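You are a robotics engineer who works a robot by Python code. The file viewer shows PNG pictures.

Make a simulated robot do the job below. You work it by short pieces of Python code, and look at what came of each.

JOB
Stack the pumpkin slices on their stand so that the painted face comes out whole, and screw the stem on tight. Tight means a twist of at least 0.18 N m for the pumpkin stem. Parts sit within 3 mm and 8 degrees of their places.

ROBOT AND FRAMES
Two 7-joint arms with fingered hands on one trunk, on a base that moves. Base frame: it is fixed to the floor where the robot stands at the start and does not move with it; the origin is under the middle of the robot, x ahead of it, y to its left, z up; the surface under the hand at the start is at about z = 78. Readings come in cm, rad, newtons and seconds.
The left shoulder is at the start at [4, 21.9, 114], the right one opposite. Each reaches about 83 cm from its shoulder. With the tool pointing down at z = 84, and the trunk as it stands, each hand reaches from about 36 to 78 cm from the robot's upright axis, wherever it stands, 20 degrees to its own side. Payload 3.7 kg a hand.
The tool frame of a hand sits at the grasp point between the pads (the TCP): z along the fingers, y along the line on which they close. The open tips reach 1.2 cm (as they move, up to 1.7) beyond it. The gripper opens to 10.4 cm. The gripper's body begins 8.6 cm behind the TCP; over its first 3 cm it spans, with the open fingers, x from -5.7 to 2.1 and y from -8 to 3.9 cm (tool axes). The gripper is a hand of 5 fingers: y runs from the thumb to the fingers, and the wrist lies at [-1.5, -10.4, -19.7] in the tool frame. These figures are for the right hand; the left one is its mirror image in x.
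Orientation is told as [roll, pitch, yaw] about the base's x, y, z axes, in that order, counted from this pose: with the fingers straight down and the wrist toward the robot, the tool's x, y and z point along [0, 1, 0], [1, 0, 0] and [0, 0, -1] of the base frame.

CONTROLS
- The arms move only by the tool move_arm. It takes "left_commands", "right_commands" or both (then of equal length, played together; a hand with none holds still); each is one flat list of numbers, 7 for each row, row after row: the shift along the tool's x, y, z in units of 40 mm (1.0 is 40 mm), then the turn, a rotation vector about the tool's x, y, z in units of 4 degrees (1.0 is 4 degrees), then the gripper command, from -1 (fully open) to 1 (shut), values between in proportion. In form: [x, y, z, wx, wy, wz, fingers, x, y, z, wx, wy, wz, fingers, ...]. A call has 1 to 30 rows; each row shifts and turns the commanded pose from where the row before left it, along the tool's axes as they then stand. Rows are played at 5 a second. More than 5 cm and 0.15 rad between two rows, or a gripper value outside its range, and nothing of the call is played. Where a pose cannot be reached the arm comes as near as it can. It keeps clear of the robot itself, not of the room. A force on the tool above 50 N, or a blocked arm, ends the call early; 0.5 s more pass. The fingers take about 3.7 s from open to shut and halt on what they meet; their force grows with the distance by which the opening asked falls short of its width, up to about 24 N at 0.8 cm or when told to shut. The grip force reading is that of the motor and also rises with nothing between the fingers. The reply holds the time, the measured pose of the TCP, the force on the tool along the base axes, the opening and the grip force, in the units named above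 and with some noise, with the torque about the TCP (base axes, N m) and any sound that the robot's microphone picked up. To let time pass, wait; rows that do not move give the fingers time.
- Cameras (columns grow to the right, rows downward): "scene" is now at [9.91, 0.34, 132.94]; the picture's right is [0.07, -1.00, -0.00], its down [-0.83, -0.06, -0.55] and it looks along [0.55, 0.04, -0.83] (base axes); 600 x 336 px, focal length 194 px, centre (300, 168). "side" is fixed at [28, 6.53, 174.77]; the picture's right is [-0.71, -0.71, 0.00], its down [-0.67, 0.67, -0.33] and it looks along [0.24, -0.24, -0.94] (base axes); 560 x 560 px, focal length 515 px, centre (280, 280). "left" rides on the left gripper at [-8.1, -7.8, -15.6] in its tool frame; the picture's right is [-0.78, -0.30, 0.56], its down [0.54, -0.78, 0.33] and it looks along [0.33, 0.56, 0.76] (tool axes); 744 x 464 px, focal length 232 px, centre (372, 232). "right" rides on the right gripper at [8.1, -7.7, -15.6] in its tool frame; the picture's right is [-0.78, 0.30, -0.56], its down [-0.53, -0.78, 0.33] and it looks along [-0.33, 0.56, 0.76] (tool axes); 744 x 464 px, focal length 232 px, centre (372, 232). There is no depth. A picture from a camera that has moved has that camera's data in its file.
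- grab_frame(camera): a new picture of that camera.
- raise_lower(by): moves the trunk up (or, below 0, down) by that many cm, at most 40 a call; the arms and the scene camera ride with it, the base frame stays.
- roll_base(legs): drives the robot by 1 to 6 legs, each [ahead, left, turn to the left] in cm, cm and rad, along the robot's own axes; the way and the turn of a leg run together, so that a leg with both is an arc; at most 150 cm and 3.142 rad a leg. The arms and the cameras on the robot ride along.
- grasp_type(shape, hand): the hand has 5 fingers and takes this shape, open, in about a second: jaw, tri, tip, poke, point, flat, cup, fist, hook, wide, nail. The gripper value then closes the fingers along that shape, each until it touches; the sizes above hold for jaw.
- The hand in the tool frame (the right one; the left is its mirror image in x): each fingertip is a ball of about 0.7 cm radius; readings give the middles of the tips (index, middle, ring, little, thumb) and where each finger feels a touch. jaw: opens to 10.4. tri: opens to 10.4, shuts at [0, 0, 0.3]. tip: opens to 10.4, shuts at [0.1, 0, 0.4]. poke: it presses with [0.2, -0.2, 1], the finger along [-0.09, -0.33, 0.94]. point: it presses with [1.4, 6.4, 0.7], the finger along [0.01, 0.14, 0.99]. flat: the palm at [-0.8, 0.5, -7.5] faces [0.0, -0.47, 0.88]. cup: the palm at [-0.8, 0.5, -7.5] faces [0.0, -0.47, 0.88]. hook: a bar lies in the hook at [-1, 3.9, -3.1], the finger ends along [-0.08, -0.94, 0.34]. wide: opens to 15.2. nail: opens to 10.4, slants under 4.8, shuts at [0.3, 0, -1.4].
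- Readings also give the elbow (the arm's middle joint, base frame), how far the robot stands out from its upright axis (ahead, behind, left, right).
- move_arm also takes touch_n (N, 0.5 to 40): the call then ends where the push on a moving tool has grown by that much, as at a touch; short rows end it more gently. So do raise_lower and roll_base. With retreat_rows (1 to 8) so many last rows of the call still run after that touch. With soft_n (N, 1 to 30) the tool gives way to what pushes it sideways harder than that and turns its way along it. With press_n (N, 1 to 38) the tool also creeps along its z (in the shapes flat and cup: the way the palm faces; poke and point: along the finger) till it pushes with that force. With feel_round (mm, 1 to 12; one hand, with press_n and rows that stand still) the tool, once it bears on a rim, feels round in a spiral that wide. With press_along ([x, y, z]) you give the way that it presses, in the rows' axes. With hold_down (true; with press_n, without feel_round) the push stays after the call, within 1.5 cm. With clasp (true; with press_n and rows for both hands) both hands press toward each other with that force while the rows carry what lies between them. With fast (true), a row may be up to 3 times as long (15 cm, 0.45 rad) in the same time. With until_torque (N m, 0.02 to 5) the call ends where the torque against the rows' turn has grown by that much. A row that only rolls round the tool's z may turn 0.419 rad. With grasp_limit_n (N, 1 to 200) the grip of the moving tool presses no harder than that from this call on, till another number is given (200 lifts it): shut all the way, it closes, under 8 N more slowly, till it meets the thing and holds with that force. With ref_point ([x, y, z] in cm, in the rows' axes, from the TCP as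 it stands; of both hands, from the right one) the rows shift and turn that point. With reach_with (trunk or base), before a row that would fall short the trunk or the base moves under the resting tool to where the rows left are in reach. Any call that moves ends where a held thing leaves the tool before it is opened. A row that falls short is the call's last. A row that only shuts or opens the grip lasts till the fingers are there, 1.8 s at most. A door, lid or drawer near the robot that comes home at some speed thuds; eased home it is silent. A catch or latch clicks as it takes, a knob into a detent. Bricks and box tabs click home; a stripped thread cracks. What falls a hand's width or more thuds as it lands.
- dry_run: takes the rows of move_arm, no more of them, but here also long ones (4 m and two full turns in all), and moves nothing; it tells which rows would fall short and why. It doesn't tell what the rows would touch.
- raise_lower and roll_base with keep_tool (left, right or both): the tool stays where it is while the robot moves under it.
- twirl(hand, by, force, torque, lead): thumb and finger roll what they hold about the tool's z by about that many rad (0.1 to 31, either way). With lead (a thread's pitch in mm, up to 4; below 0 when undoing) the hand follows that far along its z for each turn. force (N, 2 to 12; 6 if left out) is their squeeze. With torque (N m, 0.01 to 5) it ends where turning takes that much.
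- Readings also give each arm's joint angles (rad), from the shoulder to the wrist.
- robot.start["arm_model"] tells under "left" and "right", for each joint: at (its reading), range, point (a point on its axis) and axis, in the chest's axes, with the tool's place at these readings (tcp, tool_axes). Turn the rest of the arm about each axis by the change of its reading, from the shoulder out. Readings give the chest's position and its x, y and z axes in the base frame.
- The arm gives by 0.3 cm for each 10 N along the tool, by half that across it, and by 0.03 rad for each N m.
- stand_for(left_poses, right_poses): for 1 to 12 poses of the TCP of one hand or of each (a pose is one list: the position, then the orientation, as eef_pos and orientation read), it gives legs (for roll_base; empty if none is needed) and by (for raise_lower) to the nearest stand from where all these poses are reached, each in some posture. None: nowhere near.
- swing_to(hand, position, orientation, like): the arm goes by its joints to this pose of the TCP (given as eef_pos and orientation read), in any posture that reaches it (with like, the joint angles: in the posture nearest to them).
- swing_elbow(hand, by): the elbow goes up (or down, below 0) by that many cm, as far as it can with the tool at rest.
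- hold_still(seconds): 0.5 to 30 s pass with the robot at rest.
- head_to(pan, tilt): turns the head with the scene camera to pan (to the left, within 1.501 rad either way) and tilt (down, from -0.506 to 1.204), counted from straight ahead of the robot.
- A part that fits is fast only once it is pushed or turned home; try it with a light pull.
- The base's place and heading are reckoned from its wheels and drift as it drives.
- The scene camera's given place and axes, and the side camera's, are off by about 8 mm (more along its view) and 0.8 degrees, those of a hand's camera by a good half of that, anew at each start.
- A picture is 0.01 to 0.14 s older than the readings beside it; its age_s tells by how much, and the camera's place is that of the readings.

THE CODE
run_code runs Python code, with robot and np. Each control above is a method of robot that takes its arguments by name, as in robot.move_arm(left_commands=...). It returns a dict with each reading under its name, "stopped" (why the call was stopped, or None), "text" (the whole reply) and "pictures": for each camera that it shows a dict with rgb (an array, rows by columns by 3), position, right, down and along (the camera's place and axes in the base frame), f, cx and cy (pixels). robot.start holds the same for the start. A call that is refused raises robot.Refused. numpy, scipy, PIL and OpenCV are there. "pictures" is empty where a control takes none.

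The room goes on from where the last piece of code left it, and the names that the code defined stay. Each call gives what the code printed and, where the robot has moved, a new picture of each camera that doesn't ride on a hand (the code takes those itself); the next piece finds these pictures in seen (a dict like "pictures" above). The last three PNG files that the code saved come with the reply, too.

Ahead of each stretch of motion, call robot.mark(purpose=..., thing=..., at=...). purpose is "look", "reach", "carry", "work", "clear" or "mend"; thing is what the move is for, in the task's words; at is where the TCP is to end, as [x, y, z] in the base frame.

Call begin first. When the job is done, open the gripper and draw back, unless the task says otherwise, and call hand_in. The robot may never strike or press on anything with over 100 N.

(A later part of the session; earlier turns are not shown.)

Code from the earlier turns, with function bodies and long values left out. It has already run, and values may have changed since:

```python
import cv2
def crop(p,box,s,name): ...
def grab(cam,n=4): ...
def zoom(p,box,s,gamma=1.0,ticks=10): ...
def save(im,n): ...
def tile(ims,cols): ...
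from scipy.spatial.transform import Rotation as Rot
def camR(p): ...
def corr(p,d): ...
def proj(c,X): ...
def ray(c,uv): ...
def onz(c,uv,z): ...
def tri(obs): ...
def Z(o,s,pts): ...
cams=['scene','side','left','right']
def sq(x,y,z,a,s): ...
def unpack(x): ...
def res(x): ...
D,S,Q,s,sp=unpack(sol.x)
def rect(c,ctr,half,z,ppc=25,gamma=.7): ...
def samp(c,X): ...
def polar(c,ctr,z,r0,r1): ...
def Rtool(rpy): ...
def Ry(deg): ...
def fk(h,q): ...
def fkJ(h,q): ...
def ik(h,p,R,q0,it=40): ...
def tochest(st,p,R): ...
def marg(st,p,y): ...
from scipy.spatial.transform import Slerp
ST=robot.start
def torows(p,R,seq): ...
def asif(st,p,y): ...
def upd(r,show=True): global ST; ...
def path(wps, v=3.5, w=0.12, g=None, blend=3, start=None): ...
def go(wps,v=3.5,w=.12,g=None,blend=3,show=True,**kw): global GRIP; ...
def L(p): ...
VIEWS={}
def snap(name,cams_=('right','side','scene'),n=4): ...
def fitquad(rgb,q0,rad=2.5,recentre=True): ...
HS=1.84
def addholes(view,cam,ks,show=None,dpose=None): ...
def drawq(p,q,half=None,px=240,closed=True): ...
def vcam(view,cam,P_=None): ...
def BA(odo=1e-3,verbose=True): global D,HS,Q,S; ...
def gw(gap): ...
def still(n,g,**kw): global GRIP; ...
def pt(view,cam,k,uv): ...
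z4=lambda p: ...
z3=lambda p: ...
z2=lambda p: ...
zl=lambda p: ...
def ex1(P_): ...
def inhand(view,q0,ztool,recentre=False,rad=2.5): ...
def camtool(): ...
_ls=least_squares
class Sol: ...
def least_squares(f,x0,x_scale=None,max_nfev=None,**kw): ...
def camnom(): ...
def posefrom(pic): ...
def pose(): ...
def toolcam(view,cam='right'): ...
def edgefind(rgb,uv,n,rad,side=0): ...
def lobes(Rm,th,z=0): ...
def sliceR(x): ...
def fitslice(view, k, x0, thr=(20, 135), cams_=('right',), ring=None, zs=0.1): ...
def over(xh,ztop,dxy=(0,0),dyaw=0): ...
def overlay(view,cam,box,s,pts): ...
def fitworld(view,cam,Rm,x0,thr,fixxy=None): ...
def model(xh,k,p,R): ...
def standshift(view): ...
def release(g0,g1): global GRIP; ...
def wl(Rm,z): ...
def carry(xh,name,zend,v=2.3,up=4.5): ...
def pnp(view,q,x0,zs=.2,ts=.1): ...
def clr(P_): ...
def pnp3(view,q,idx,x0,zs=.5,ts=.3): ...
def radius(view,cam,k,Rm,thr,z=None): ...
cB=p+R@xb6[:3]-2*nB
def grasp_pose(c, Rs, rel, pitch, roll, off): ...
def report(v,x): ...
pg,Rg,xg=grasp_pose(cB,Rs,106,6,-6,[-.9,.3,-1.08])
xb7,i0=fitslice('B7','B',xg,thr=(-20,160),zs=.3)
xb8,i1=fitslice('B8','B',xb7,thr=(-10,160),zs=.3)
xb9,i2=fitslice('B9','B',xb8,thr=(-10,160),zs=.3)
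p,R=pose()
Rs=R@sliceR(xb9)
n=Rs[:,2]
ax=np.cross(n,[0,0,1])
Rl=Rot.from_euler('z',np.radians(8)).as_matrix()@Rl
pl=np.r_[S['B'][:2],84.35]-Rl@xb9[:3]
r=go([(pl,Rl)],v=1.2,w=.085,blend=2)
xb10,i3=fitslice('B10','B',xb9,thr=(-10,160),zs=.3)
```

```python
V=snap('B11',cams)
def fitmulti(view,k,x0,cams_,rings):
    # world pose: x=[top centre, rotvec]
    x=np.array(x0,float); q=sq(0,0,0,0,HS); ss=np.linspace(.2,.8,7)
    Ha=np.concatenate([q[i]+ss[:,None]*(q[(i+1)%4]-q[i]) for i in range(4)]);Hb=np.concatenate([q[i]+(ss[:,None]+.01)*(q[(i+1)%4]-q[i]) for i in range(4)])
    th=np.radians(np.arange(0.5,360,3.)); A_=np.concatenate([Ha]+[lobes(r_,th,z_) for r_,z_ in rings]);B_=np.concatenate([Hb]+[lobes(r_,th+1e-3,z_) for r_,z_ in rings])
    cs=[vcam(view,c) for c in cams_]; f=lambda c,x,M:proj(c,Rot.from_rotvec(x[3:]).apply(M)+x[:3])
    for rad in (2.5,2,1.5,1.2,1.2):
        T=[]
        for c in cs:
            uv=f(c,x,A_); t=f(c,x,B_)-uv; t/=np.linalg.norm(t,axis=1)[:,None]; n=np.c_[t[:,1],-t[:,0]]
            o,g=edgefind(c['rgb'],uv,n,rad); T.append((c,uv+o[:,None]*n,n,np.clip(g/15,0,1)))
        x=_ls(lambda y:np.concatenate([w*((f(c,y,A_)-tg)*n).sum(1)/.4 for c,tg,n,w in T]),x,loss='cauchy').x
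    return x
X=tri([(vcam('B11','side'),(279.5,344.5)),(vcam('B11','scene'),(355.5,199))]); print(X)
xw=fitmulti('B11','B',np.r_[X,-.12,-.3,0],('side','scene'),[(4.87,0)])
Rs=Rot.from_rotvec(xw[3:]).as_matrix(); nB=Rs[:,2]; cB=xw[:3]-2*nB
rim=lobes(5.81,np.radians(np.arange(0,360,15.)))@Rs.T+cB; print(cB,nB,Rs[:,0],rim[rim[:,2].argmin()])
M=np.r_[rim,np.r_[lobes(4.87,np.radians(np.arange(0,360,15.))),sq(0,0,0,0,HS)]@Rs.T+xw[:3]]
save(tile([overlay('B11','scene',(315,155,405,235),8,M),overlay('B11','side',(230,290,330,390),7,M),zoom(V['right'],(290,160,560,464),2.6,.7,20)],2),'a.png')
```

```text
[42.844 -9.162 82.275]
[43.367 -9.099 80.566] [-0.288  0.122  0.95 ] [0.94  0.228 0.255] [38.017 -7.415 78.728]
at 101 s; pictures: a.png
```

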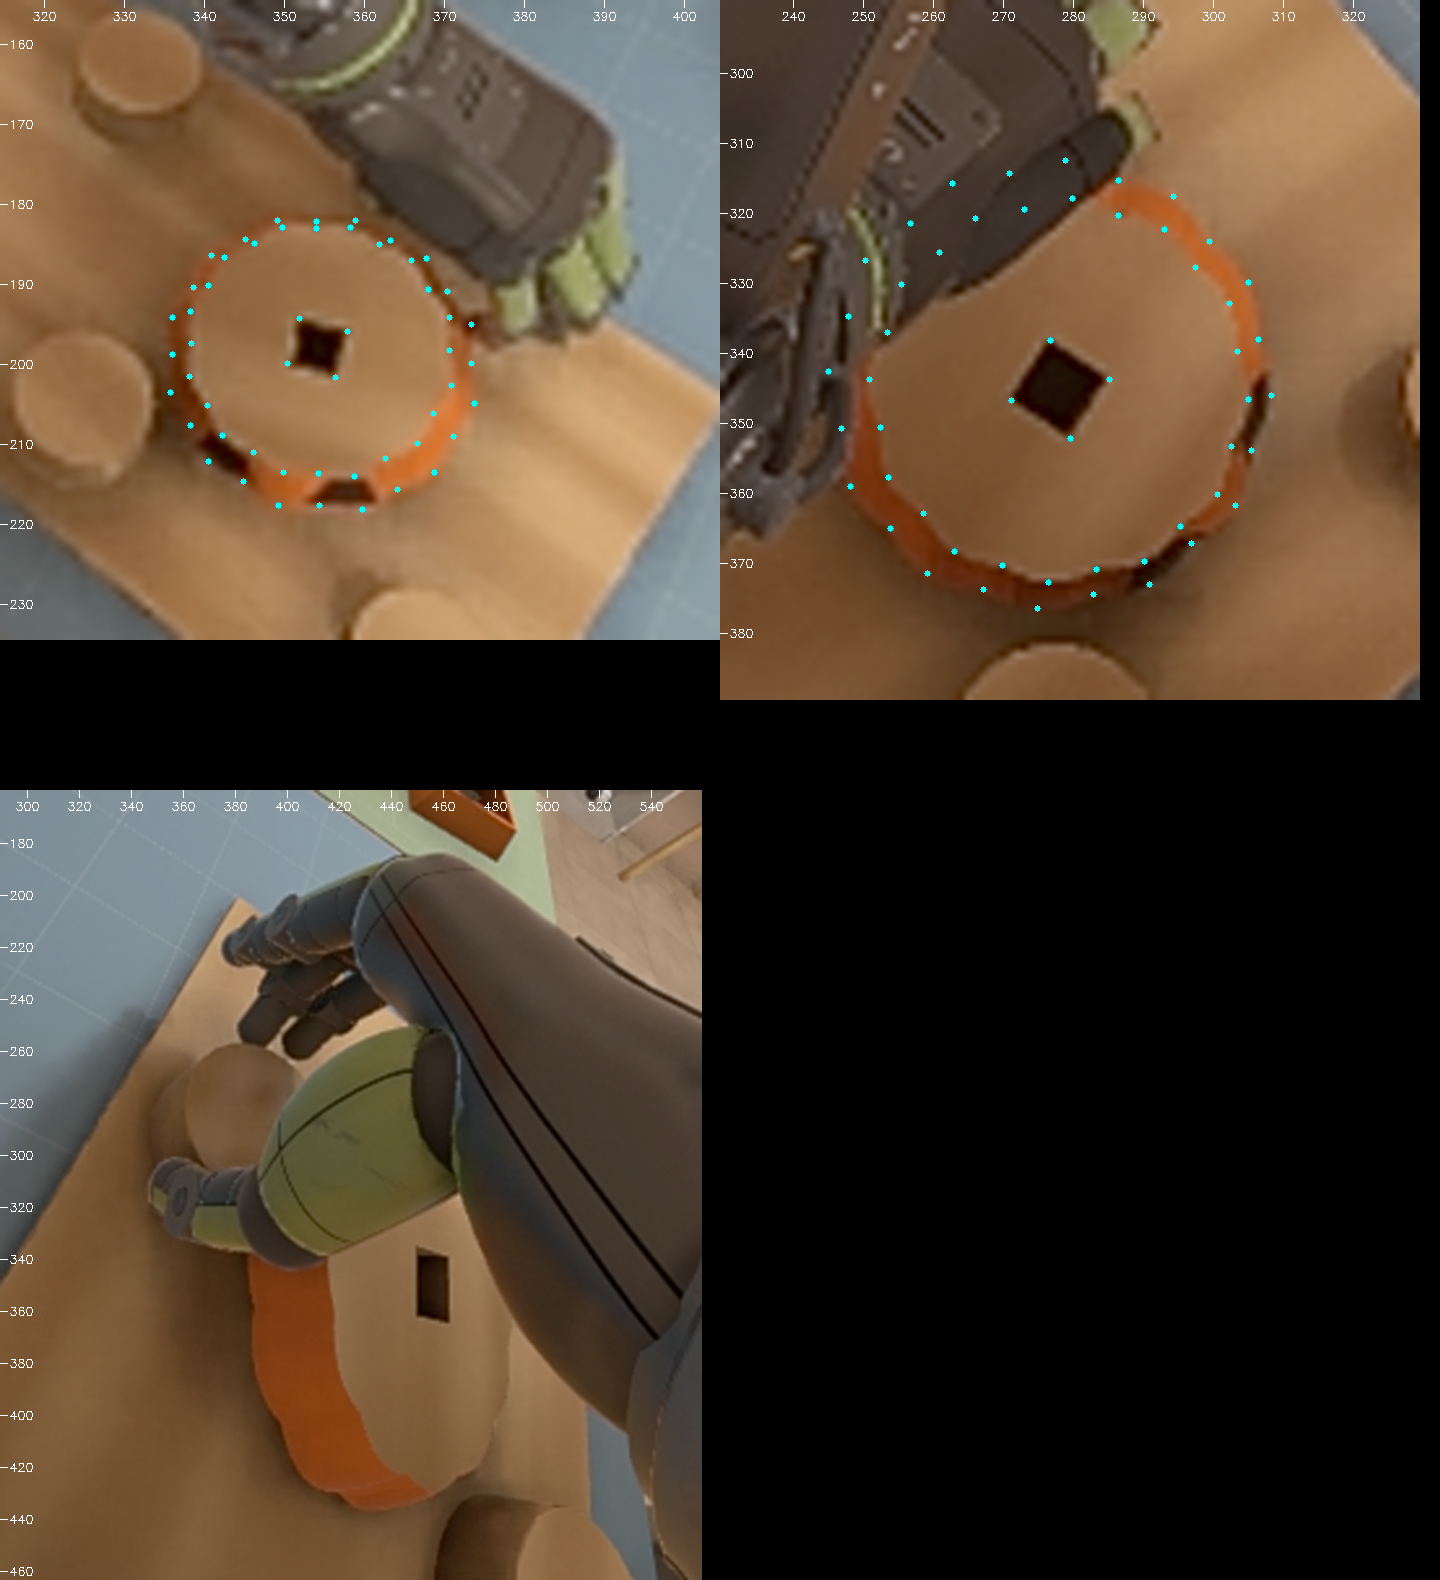

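```python
def rectx(c,x,yr=(-1,9),zr=(-9,2),ppc=36):
    ys=yr[0]+(np.arange(int((yr[1]-yr[0])*ppc))+.5)/ppc; zs=zr[0]+(np.arange(int((zr[1]-zr[0])*ppc))+.5)/ppc
    Y,Zz=np.meshgrid(ys,zs); uv=proj(c,np.c_[np.full(Y.size,x),Y.ravel(),Zz.ravel()])-.5
    im=cv2.remap(c['rgb'],uv[:,0].reshape(Y.shape).astype(np.float32),uv[:,1].reshape(Y.shape).astype(np.float32),cv2.INTER_CUBIC)
    im=np.ascontiguousarray((255*(im/255.)**.5).astype(np.uint8))
    for y in range(int(yr[0])+1,int(yr[1])):
        cv2.putText(im,str(y),(int((y-yr[0])*ppc)-4,12),0,.4,(255,255,255))
        for z in range(int(zr[0])+1,int(zr[1])): cv2.circle(im,(int((y-yr[0])*ppc),int((z-zr[0])*ppc)),1,(255,255,255),-1); cv2.putText(im,str(z),(2,int((z-zr[0])*ppc)+4),0,.4,(255,255,255))
    return im
ims=[]
for k in ['0','E0','B7','E1','E4','D1','B1','B4','B8','B5','B1b','B11']:
    im=rectx(toolcam(k),0.9); st=VIEWS[k]['st']; t=st['right_fingertips'][0]; cv2.circle(im,(int((t[1]+1)*36),int((t[2]+9)*36)),4,(0,255,255),-1)
    u=(st.get('right_touch') or [None])[0]
    if isinstance(u,list): cv2.circle(im,(int((u[1]+1)*36),int((u[2]+9)*36)),4,(255,0,255),-1)
    cv2.putText(im,k,(30,385),0,.6,(255,255,0)); ims.append(im)
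save(tile(ims,4),'a.png')
```

```text
at 101 s; pictures: a.png
```

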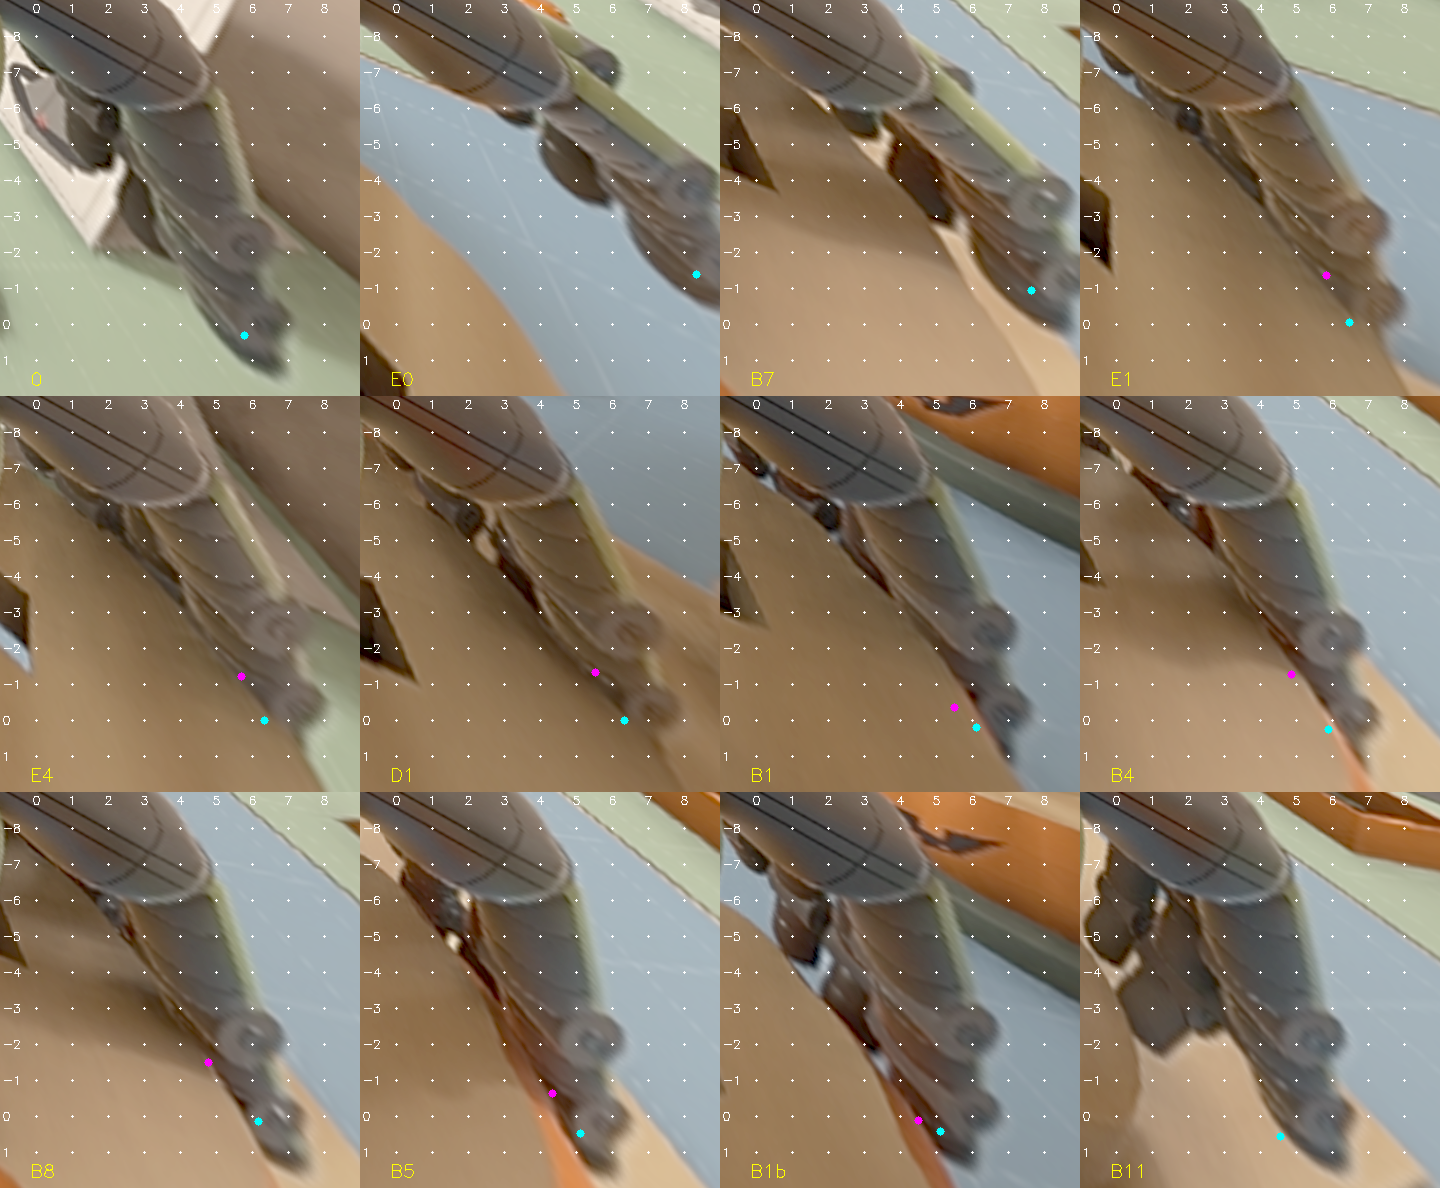

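```python
def Rsup(yaw,g):
    a,g=np.radians([yaw,g]); z=np.array([np.cos(g)*np.cos(a),np.cos(g)*np.sin(a),-np.sin(g)]); y=np.array([-np.sin(g)*np.cos(a),-np.sin(g)*np.sin(a),-np.cos(g)]); return np.c_[np.cross(y,z),y,z]
def dirv(a): return np.array([np.cos(np.radians(a)),np.sin(np.radians(a)),0])
STD=(5.8,-14.4,.523,4.9)
def check(wps,st=STD,q=None,dry=True):
    q=q or ST['right_joint angles']; p,R=pose()
    if dry: print('  ',robot.dry_run(right_commands=torows(p,R,[(a,b,-1) for a,b in wps]))['text'].split('\n')[0])
    for a,b in wps:
        q,e,m,pts=ik('right',*tochest(st,a,b),q,60); print('   ',np.round(a,1),q.round(2),round(e,3),m.min().round(2),m.argmin()+1,'wrist in chest',pts[5].round(1))
Bc=np.array([48.4,-11.1,82.6]); Pc=np.r_[S['P'][:2],0]; Cc=np.r_[S['C'][:2],82.6]
w0=[(np.array([46,-10,88.]),Ry(-105)),(np.array([44,-11,88.]),Slerp([0,1],Rot.from_matrix([Ry(-105),Rsup(2,12)]))(.5).as_matrix())]
w1=[(Bc-7.5*dirv(2)+[0,0,4],Rsup(2,20)),(Bc-7.5*dirv(2),Rsup(2,14)),(Bc-4.2*dirv(2),Rsup(2,12)),(Bc-2*dirv(2)+[0,0,5],Rsup(0,0)),(Pc-4.2*dirv(-6)+[0,0,93.5],Rsup(-6,-3)),(Pc-4.2*dirv(-6)+[0,0,88.5],Rsup(-6,-3))]
check(w0+w1)
for yc in (0,13,25):
    print('C',yc); check(w0+[w1[-2],(Cc-8*dirv(yc)+[0,0,5],Rsup(yc,16)),(Cc-8*dirv(yc),Rsup(yc,12)),(Cc-3.7*dirv(yc),Rsup(yc,12)),(Cc-3*dirv(yc)+[0,0,5],Rsup(yc,3)),(Pc-2.2*dirv(yc+36)+[0,0,93.5],Rsup(yc+36,-2)),(Pc-2.2*dirv(yc+36)+[0,0,90.5],Rsup(yc+36,-2))])
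```

```text
every row is in reach
    [ 46. -10.  88.] [ 1.72  0.36 -2.13  1.7  -1.2   1.64  0.42] 0.0 0.37 6 wrist in chest [ 43.2  -7.6 -10.9]
    [ 44. -11.  88.] [ 1.62  0.58 -2.01  2.26 -1.84  1.46  1.57] 0.0 0.26 4 wrist in chest [ 29.5 -10.2  -9.6]
    [ 40.9 -11.4  86.6] [ 1.42  0.31 -2.15  2.37 -2.39  1.78  2.7 ] 0.0 0.15 4 wrist in chest [ 19.3  -6.4 -15.4]
    [ 40.9 -11.4  82.6] [ 1.28  0.24 -2.25  2.24 -2.56  1.85  2.73] 0.0 0.16 6 wrist in chest [ 17.8  -5.6 -21.1]
    [ 44.2 -11.2  82.6] [ 1.32  0.31 -2.26  2.21 -2.61  1.79  2.66] 0.0 0.21 6 wrist in chest [ 20.3  -6.9 -21.7]
    [ 46.4 -11.2  87.6] [ 1.44  0.2  -2.33  2.22 -2.54  1.94  2.79] 0.0 0.07 6 wrist in chest [ 20.3  -6.1 -20.6]
    [ 69.7 -25.1  93.5] [ 1.61  1.07 -2.2   2.06 -2.86  1.37  2.08] 0.0 0.01 5 wrist in chest [ 34.4 -27.9 -15.7]
    [ 69.7 -25.1  88.5] [ 1.55  0.97 -2.32  1.95 -2.86  1.32  2.24] 0.09 0.0 5 wrist in chest [ 34.4 -27.9 -20.7]
C 0
   right hand would fall short: row 4, 5, 8, 9 (row 4: the arm would meet the robot's body; short by 0.8 cm and 0.0 rad; another posture of the arm reaches the last pose; with reach_with the robot looks for a place from which the rows are in reach)
    [ 46. -10.  88.] [ 1.72  0.36 -2.13  1.7  -1.2   1.64  0.42] 0.0 0.37 6 wrist in chest [ 43.2  -7.6 -10.9]
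    [ 44. -11.  88.] [ 1.62  0.58 -2.01  2.26 -1.84  1.46  1.57] 0.0 0.26 4 wrist in chest [ 29.5 -10.2  -9.6]
    [ 69.7 -25.1  93.5] [ 1.61  1.07 -2.2   2.06 -2.86  1.37  2.08] 0.0 0.01 5 wrist in chest [ 34.4 -27.9 -15.7]
    [30.3 12.6 87.6] [ 1.27 -0.4  -1.89  1.44 -2.22  1.86  2.46] 0.109 0.0 2 wrist in chest [ 23.   19.7 -16. ]
    [30.3 12.6 82.6] [ 1.06 -0.4  -1.94  1.31 -2.46  1.88  2.4 ] 0.143 0.0 2 wrist in chest [ 22.3  19.8 -22.6]
    [34.6 12.6 82.6] [ 1.14 -0.38 -1.96  1.33 -2.42  1.8   2.37] 0.0 0.02 2 wrist in chest [ 24.2  19.  -21.7]
    [35.3 12.6 87.6] [ 1.25 -0.4  -2.    1.37 -2.37  1.91  2.43] 0.076 0.0 2 wrist in chest [ 24.1  19.  -19.9]
    [ 72.1 -26.8  93.5] [ 0.84  1.53 -1.35  1.91 -2.8   0.31  1.18] 0.0 0.07 5 wrist in chest [ 31.  -44.3 -15.4]
    [ 72.1 -26.8  90.5] [-0.22  1.19 -0.1   1.85 -2.4   0.46  0.45] 0.0 0.46 5 wrist in chest [ 31.  -44.3 -18.4]
C 13
   right hand would fall short: row 8, 9 (row 8: joint 3, 5 at its end (1 is at the shoulder); short by 30.9 cm and 0.367 rad; another posture of the arm reaches the last pose; with reach_with the robot looks for a place from which the rows are in reach)
    [ 46. -10.  88.] [ 1.72  0.36 -2.13  1.7  -1.2   1.64  0.42] 0.0 0.37 6 wrist in chest [ 43.2  -7.6 -10.9]
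    [ 44. -11.  88.] [ 1.62  0.58 -2.01  2.26 -1.84  1.46  1.57] 0.0 0.26 4 wrist in chest [ 29.5 -10.2  -9.6]
    [ 69.7 -25.1  93.5] [ 1.61  1.07 -2.2   2.06 -2.86  1.37  2.08] 0.0 0.01 5 wrist in chest [ 34.4 -27.9 -15.7]
    [30.5 10.8 87.6] [ 1.33 -0.35 -1.95  1.7  -2.26  1.8   2.42] 0.0 0.06 2 wrist in chest [ 18.9  15.8 -15.5]
    [30.5 10.8 82.6] [ 1.14 -0.35 -2.03  1.58 -2.48  1.82  2.38] 0.0 0.05 2 wrist in chest [ 17.9  16.1 -21.7]
    [34.7 11.7 82.6] [ 1.2  -0.29 -2.02  1.55 -2.47  1.73  2.33] 0.0 0.12 2 wrist in chest [ 22.1  14.8 -21.7]
    [35.4 11.9 87.6] [ 1.32 -0.34 -2.06  1.61 -2.44  1.84  2.4 ] 0.0 0.06 2 wrist in chest [ 20.8  15.2 -19.5]
    [ 72.4 -27.2  93.5] [ 1.32  1.54 -1.84  1.75 -1.07  0.14 -0.66] 0.0 0.73 3 wrist in chest [ 31.7 -49.3 -15.4]
    [ 72.4 -27.2  90.5] [ 0.99  1.49 -1.58  1.7  -0.63  0.09 -1.12] 0.0 0.82 4 wrist in chest [ 31.7 -49.3 -18.3]
C 25
   right hand would fall short: row 8, 9 (row 8: joint 3, 5 at its end (1 is at the shoulder); short by 37.0 cm and 0.436 rad; another posture of the arm reaches the last pose; with reach_with the robot looks for a place from which the rows are in reach)
    [ 46. -10.  88.] [ 1.72  0.36 -2.13  1.7  -1.2   1.64  0.42] 0.0 0.37 6 wrist in chest [ 43.2  -7.6 -10.9]
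    [ 44. -11.  88.] [ 1.62  0.58 -2.01  2.26 -1.84  1.46  1.57] 0.0 0.26 4 wrist in chest [ 29.5 -10.2  -9.6]
    [ 69.7 -25.1  93.5] [ 1.61  1.07 -2.2   2.06 -2.86  1.37  2.08] 0.0 0.01 5 wrist in chest [ 34.4 -27.9 -15.7]
    [31.1  9.2 87.6] [ 1.38 -0.25 -2.    1.9  -2.34  1.73  2.35] 0.0 0.15 2 wrist in chest [ 17.7  10.9 -15.5]
    [31.1  9.2 82.6] [ 1.21 -0.26 -2.11  1.79 -2.54  1.74  2.35] 0.0 0.14 2 wrist in chest [ 16.6  11.  -21.7]
    [35.  11.  82.6] [ 1.26 -0.2  -2.09  1.73 -2.54  1.64  2.27] 0.0 0.2 2 wrist in chest [ 20.9  10.6 -21.7]
    [35.6 11.3 87.6] [ 1.37 -0.26 -2.12  1.8  -2.54  1.76  2.35] 0.0 0.14 2 wrist in chest [ 19.6  10.7 -19.5]
    [ 72.8 -27.5  93.5] [ 1.34  1.5  -1.85  1.56 -0.4   0.42 -1.44] 0.0 0.72 3 wrist in chest [ 33.4 -53.7 -15.3]
    [ 72.8 -27.5  90.5] [ 1.12  1.46 -1.69  1.5  -0.25  0.4  -1.61] 0.0 0.87 3 wrist in chest [ 33.4 -53.7 -18.3]
at 101 s; pictures: scene, side
```

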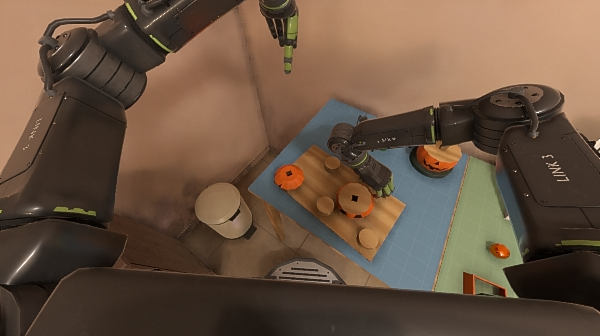

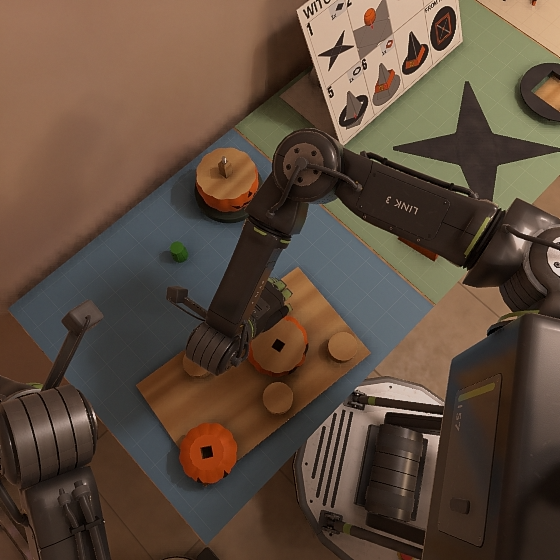

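```python
Rv=Ry(-112); tgt=np.array([48.5,-11.2])
ps=np.r_[cB[:2],80.7]-Rv@[4.65,-.25,0]; pe=np.r_[tgt,80.8]-Rv@[4.4,-.25,0]
robot.mark(purpose='mend',thing='eye pumpkin slice',at=L(pe))
r=still(1,gw(9.4))
p,R=pose()
wps=[(p+[.3,0,5],R),(np.r_[ps[:2],86],Rv),(ps,Rv)]
tp=np.array(ST['right_fingertips'])
cl=[clr(tp@b.T+a).min() for a,b,_ in path(wps,v=2,blend=2)]; print(np.round(cl,1))
d=robot.dry_run(right_commands=torows(p,R,[(a,b,0) for a,b in wps+[(pe,Rv)]]))['text'];print(d); assert 'every row' in d and min(cl)>.3
V=snap('B12'); xw2=fitmulti('B12','B',xw,('side','scene'),[(4.87,0)]); print(xw2-xw); assert np.abs(xw2-xw)[:3].max()<.25
r=go(wps,v=2,g=gw(8.4),blend=2)
V=snap('B13'); print(pose()[0],ps)
save(overlay('B13','right',(200,140,500,420),4,M),'a.png')
```

```text
t 102.5 stopped None pos [51.23, -11.74, 81.72] rpy [  7.96  -6.65 -88.41] F [0.0, -0.1, -0.1] T [0.0, 0.03, -0.02] gap 9.46 grip 0.0
  q [1.508, 0.335, -2.107, 1.597, -1.606, 1.787, 0.262] tips [[0.6, 5.41, 0.41], [-1.09, 5.41, 0.4], [-2.66, 5.53, -0.06], [-4.27, 5.02, -1.56], [-0.02, -5.5, 0.34]]
   ['left_mean force: [0.06, 0.03, -0.07]', 'right_mean force: [0.15, 0.07, 0.22]', "right joints allow a turn about the tool's z of: [2.967, -2.967]"]
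[1.8 2.9 3.5 3.  2.3 2.1 2.2 2.4 2.9 2.7 1.5 0.9 0.7]
every row is in reach
right fingertips at the last pose, as now bent (base frame): [[42.7, -15.1, 80.4], [41.1, -14.5, 80.4], [39.6, -14.0, 80.9], [38.4, -13.0, 82.5], [46.2, -4.8, 80.5]]
[-0.151  0.228 -0.069  0.003  0.014  0.025]
t 105.5 stopped None pos [38.66, -7.71, 80.74] rpy [  -0.34   -0.11 -112.01] F [-1.0, 0.6, -0.3] T [0.04, -0.02, 0.02] gap 8.44 grip 0.0
  q [1.436, 0.279, -2.014, 1.676, -1.316, 1.587, 0.705] tips [[0.61, 4.93, 0.44], [-1.14, 4.85, 0.41], [-2.71, 4.96, -0.06], [-4.16, 4.78, -1.49], [0.0, -5.06, 0.35]]
   ["right joints allow a turn about the tool's z of: [2.443, -2.618]"]
[38.673 -7.794 80.785] [38.962 -7.589 80.7  ]
at 105 s; pictures: scene, side, a.png
```

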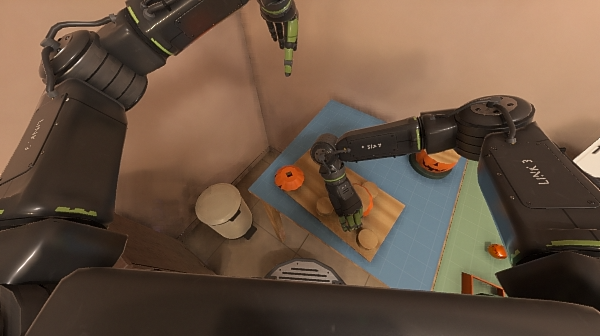

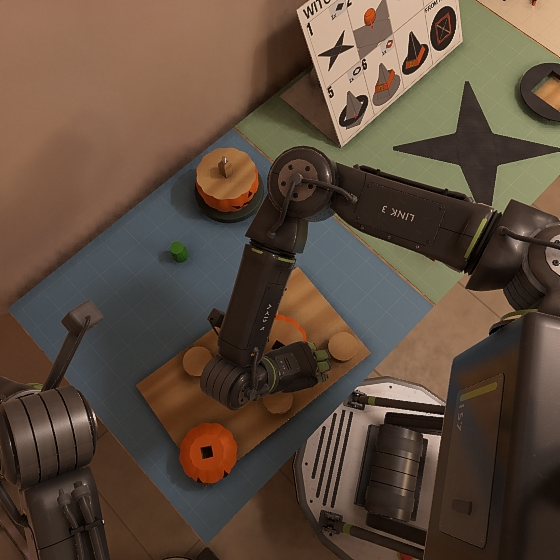

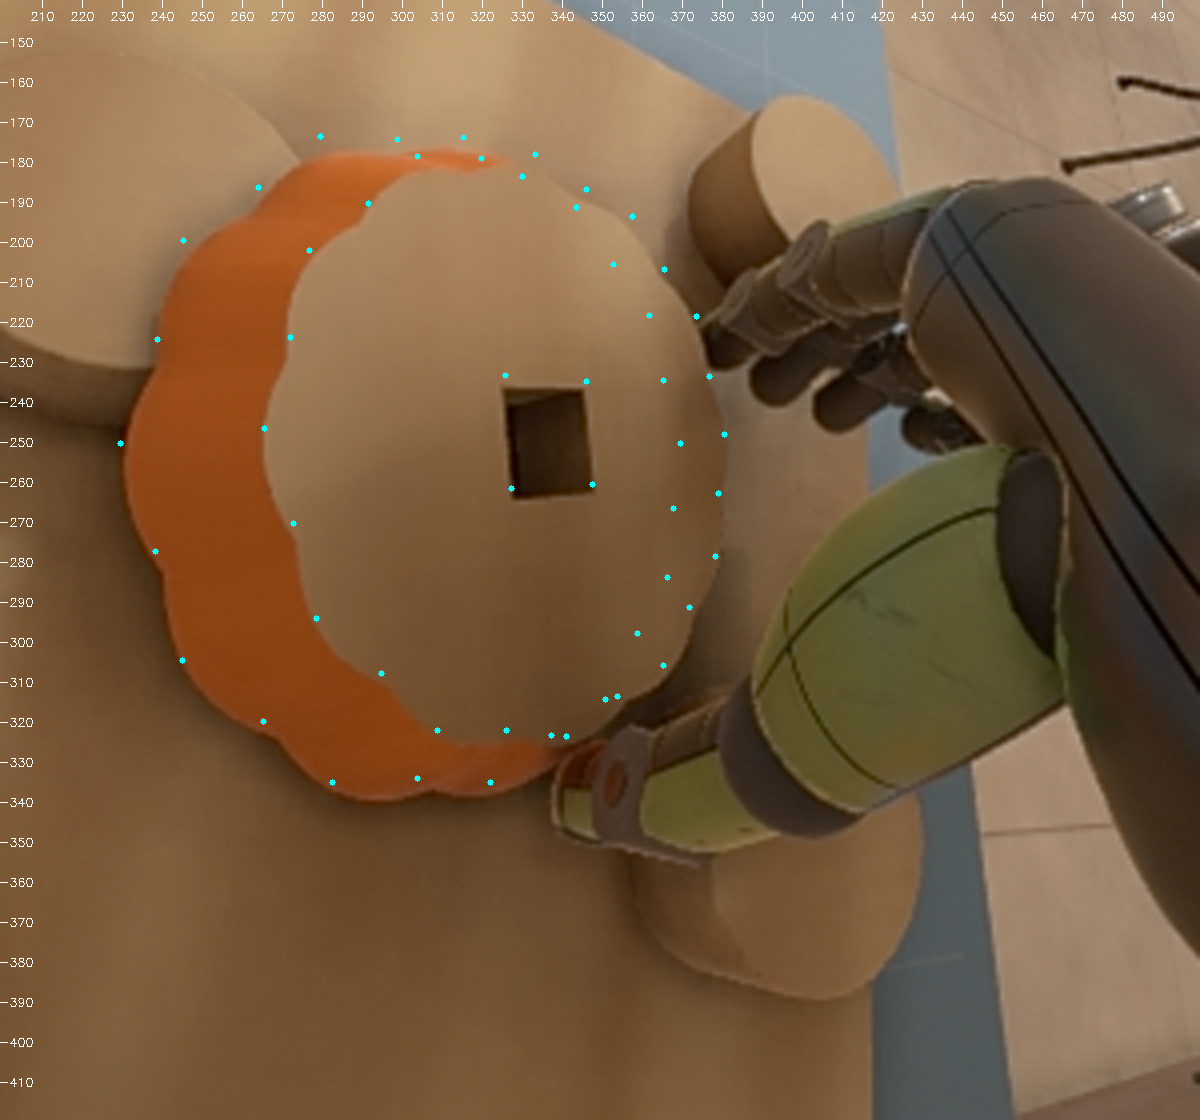

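```python
r=go([(pe,Rv)],v=.35,blend=1,touch_n=6)
V=snap('B14'); print(pose()[0],pe)
save(tile([zoom(V['right'],(200,140,460,400),3,.7,20),zoom(V['scene'],(315,155,405,235),8,.7)],2),'a.png')
```

```text
t 109.6 stopped None pos [44.41, -9.6, 80.71] rpy [  -0.11    0.23 -111.96] F [-0.9, 0.7, 0.1] T [0.01, 0.01, 0.0] gap 7.7 grip 0.2
  q [1.459, 0.37, -2.03, 1.597, -1.347, 1.618, 0.541] tips [[0.53, 4.4, 0.41], [-1.1, 4.36, 0.42], [-2.75, 3.99, 0.05], [-4.19, 4.15, -1.24], [-0.08, -4.74, 0.24]]
   ['right_touch: [[0.95, 3.97, 0.39], -, -, -, [0.48, -4.21, -0.09]]', "right joints allow a turn about the tool's z of: [2.618, -2.443]"]
[44.425 -9.642 80.842] [44.327 -9.784 80.8  ]
at 110 s; pictures: scene, side, a.png
```

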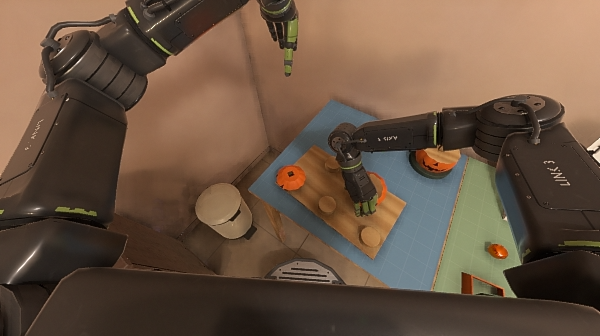

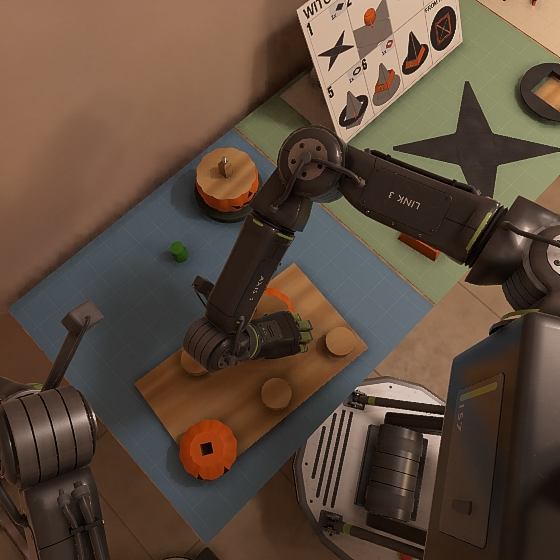

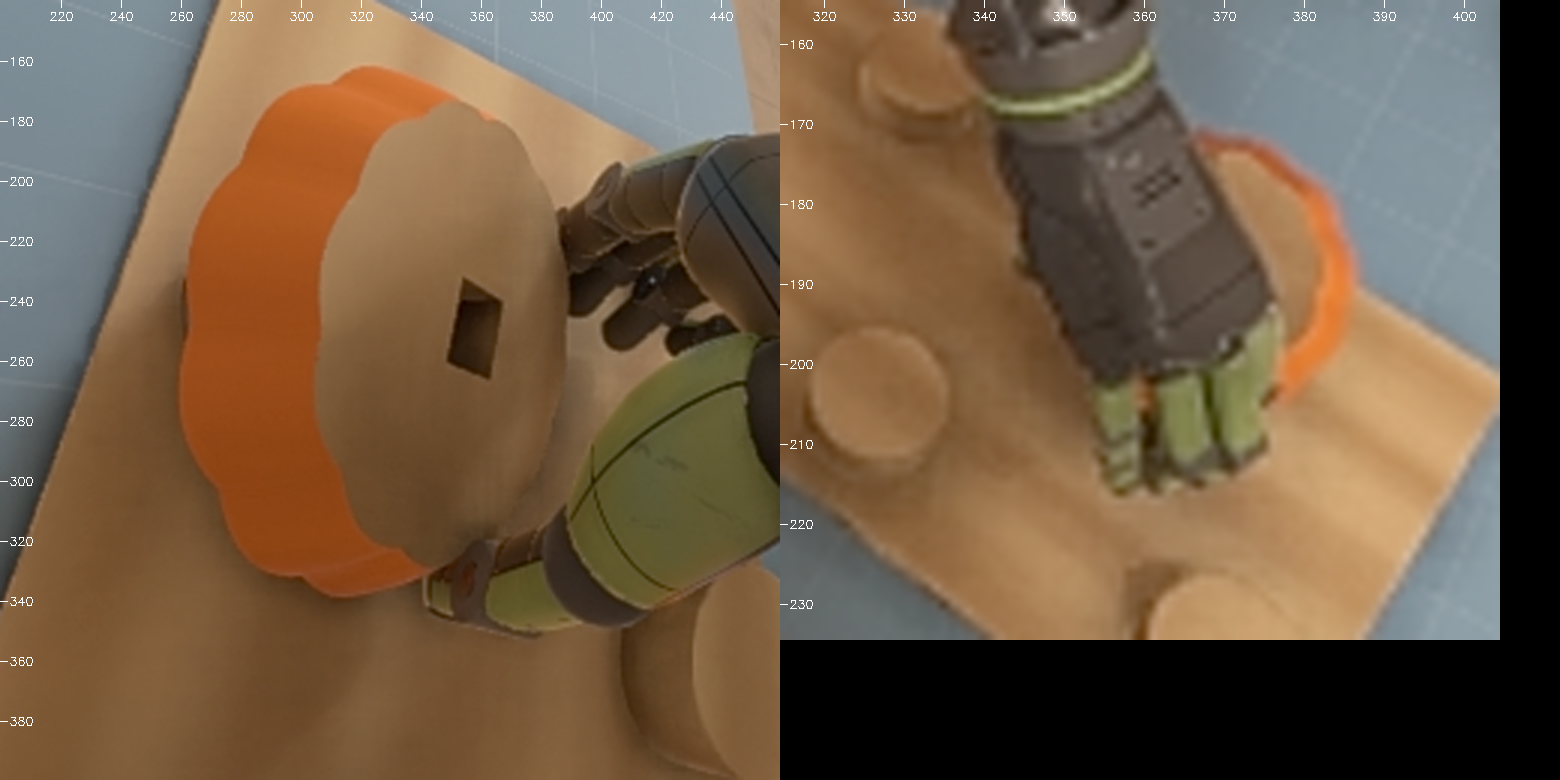

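```python
x_=pnp('B14',Z((200,140),3,[(463,276),(503,301),(490,380),(446,363)]),np.array([3,0,-2.6,0,.5,np.radians(128)]),.5,.2); print(x_)
xb,i2=fitslice('B14','B',x_,thr=(-30,200),zs=.5); report('B14',xb)
p,R=pose(); Rs=R@sliceR(xb); nB=Rs[:,2]; cB=p+R@xb[:3]-2*nB
rim=lobes(5.81,np.radians(np.arange(0,360,5.)))@Rs.T+cB; print(rim[rim[:,2].argmin()],'com',cB+.95*nB,'tilt',np.degrees(np.arccos(nB[2])))
def fitcirc(view,cam,c0_,r_,z):
    c=vcam(view,cam); y=np.array(c0_[:2],float); th=np.radians(np.arange(0,360,5.)); f=lambda y,t:proj(c,np.c_[y[0]+r_*np.cos(t),y[1]+r_*np.sin(t),np.full(len(t),z)])
    for rad in (4,3,2,1.5):
        uv=f(y,th); t=f(y,th+1e-3)-uv; t/=np.linalg.norm(t,axis=1)[:,None]; n=np.c_[t[:,1],-t[:,0]]
        o,g=edgefind(c['rgb'],uv,n,rad); tg=uv+o[:,None]*n; w=np.clip(g/15,0,1)
        y=_ls(lambda y:w*((f(y,th)-tg)*n).sum(1)/.5,y,loss='cauchy').x
    return y
def board(view,d0=(.6,0)):
    c=vcam(view,'side'); q=fitquad(c['rgb'],proj(c,sq(*(S['C']+[*d0,0,0]),HS))); new=np.array([onz(c,q,S['C'][2]).mean(0)[:2]]+[fitcirc(view,'side',S[k][:2]+d0,2.65,81.58) for k in 'DE'])
    old=np.array([S[k][:2] for k in 'CDE']); print('shifts',new-old)
    T=lambda y,P_:(P_-old.mean(0))@Rot.from_euler('z',y[2]).as_matrix()[:2,:2].T+old.mean(0)+y[:2]
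    y=_ls(lambda y:(T(y,old)-new).ravel(),np.zeros(3)).x; return {k:T(y,S[k][:2]) for k in 'ABCDE'},y
RIS,yb=board('B14'); print(RIS,yb)
save(overlay('B14','right',(200,140,460,400),4,np.r_[rim[::2],model(xb,'B',p,R)]),'a.png')
```

```text
[ 3.178 -0.484 -2.885 -0.023  0.554  1.923]
B14 B pos [ 3.131 -0.431 -2.799] tilt,yaw deg [ -1.1  31.6 109.4] sd [0.007 0.011 0.018] [0.1 0.1 0.2]
  I tip r 6.19 h 0.55 ang -149  touch r 5.62 h 0.35 ang -149
  M tip r 7.13 h 1.40 ang -158
  R tip r 7.87 h 2.58 ang -165
  L tip r 8.43 h 4.43 ang -166
  T tip r 6.12 h 1.17 ang 115  touch r 5.28 h 1.15 ang 114
  bottom centre [ 48.449 -10.844  81.935] normal [-0.48   0.211  0.852]
[44.043 -8.475 78.867] com [ 47.993 -10.644  82.744] tilt 31.60554154541564
shifts [[ 0.42  -0.365]
 [ 0.75  -0.326]
 [ 0.974 -0.392]]
{'A': array([51.906,  3.254]), 'B': array([ 50.28 , -11.662]), 'C': array([38.777, 12.235]), 'D': array([37.148, -2.691]), 'E': array([ 35.514, -17.602])} [ 0.714 -0.361  0.018]
at 110 s; pictures: a.png
```

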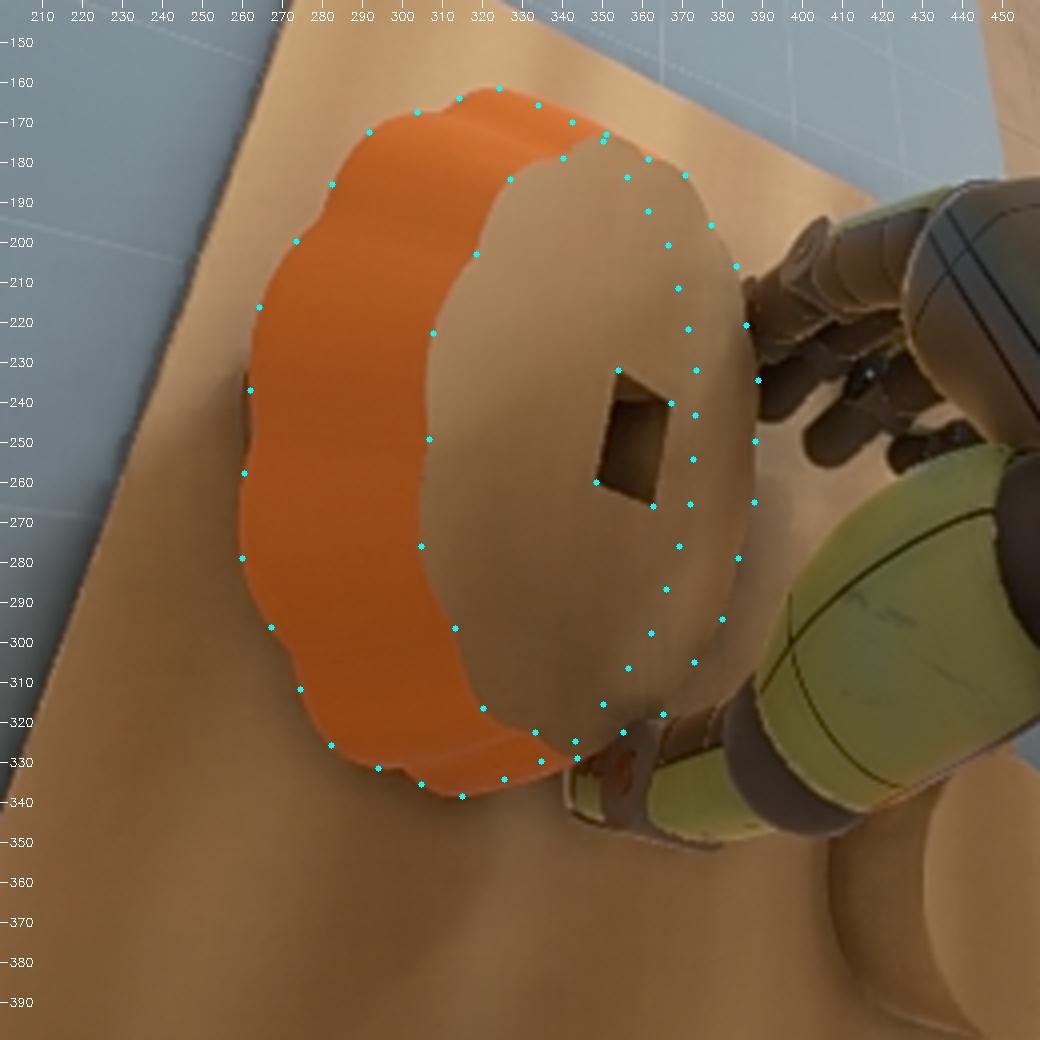

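```python
p,R=pose()
r=go([(p+.5*dirv(-23)+[0,0,1.0],Rv),(p+.8*dirv(-23)+[0,0,1.4],Rv)],v=.22,blend=1,touch_n=5)
V=snap('B15'); print(pose()[0])
RIS,yb=board('B15',(.6,-.3))
save(tile([zoom(V['right'],(200,140,460,400),3,.7,20),zoom(V['scene'],(315,155,405,235),8,.7)],2),'a.png')
```

```text
t 111.5 stopped None pos [45.22, -9.69, 82.18] rpy [  -0.11    0.23 -111.96] F [-0.4, 0.6, 0.2] T [-0.04, 0.02, 0.03] gap 7.7 grip 0.9
  q [1.489, 0.391, -2.018, 1.613, -1.332, 1.642, 0.531] tips [[0.63, 4.5, 0.39], [-1.1, 4.36, 0.42], [-2.75, 3.99, 0.05], [-4.19, 4.15, -1.24], [-0.08, -4.74, 0.24]]
   ['right_touch: [[0.95, 3.87, 0.4], -, -, -, [0.49, -4.31, 0.5]]', "right joints allow a turn about the tool's z of: [2.443, -2.443]"]
[45.335 -9.758 82.207]
shifts [[ 0.752 -0.72 ]
 [ 1.309 -0.66 ]
 [ 0.101 -1.283]]
at 112 s; pictures: scene, side, a.png
```

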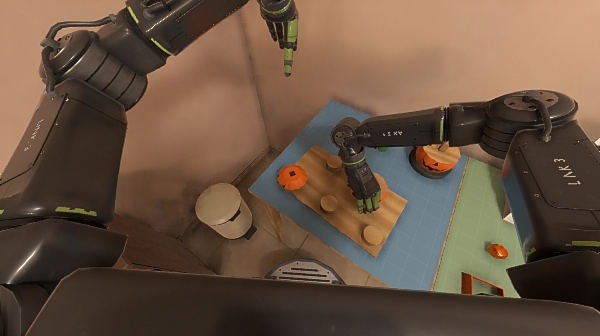

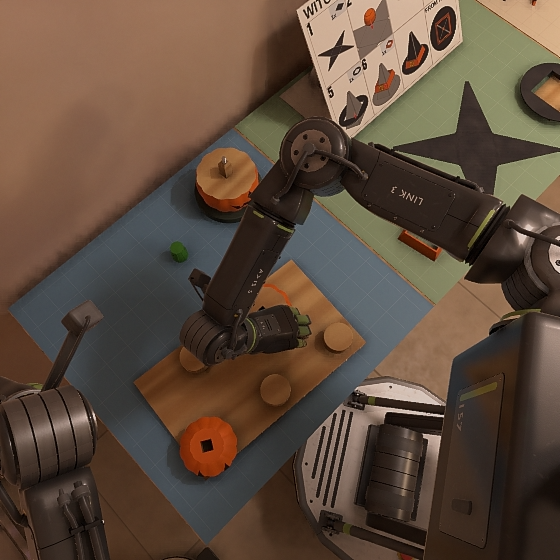

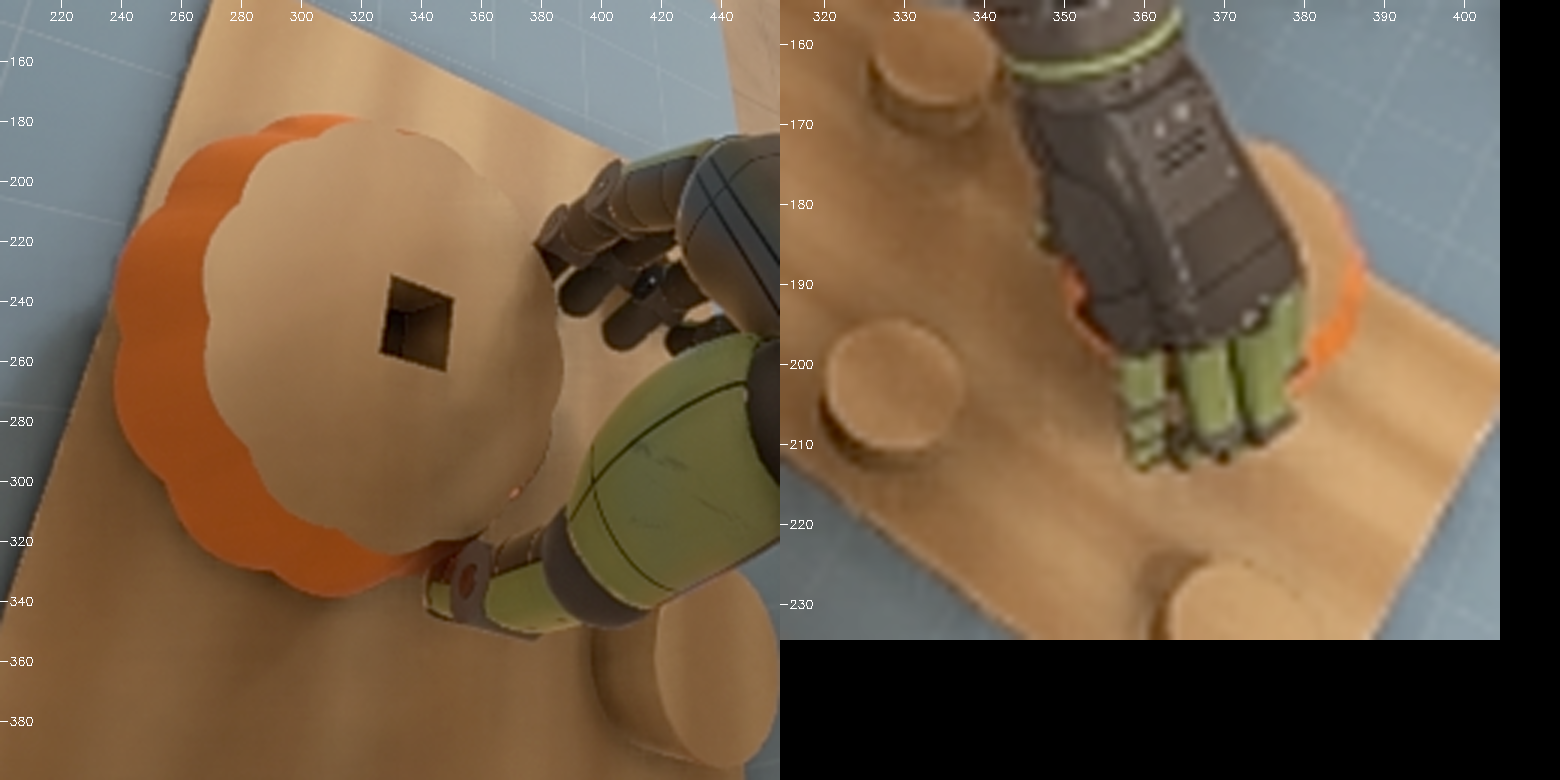

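```python
x_=pnp('B15',Z((200,140),3,[(391,273),(455,299),(446,372),(379,353)]),np.array([4.5,0,-1.4,0,.05,np.radians(109)]),.5,.2); print(x_)
xb,i2=fitslice('B15','B',x_,thr=(-30,200),zs=.5); report('B15',xb)
p,R=pose(); Rs=R@sliceR(xb); nB=Rs[:,2]; cB=p+R@xb[:3]-2*nB
print('com',cB+.95*nB,'tilt',np.degrees(np.arccos(nB[2])),'yaw',np.degrees(np.arctan2(Rs[1,0],Rs[0,0])))
RIS,yb=board('B15',(1.35,-.7)); print(RIS,yb)
```

```text
[ 4.03  -0.395 -1.568 -0.007  0.157  1.873]
B15 B pos [ 4.009 -0.374 -1.52 ] tilt,yaw deg [ -0.   10.9 108. ] sd [0.006 0.013 0.027] [0.2 0.3 0.2]
  I tip r 6.11 h 0.76 ang -145  touch r 5.42 h 0.69 ang -146
  M tip r 7.17 h 1.06 ang -157
  R tip r 8.19 h 1.73 ang -166
  L tip r 9.28 h 3.27 ang -169
  T tip r 6.16 h 1.04 ang 117  touch r 5.50 h 0.68 ang 116
  bottom centre [ 49.545 -11.045  81.754] normal [-0.174  0.067  0.982]
com [ 49.38  -10.981  82.687] tilt 10.74817146813043 yaw -3.578526607998108
shifts [[ 0.752 -0.72 ]
 [ 1.314 -0.659]
 [ 1.763 -0.749]]
{'A': array([52.376,  3.129]), 'B': array([ 50.976, -11.81 ]), 'C': array([39.112, 11.91 ]), 'D': array([37.71 , -3.039]), 'E': array([ 36.302, -17.974])} [ 1.276 -0.709  0.034]
at 112 s; pictures: none, as the robot has not moved
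```

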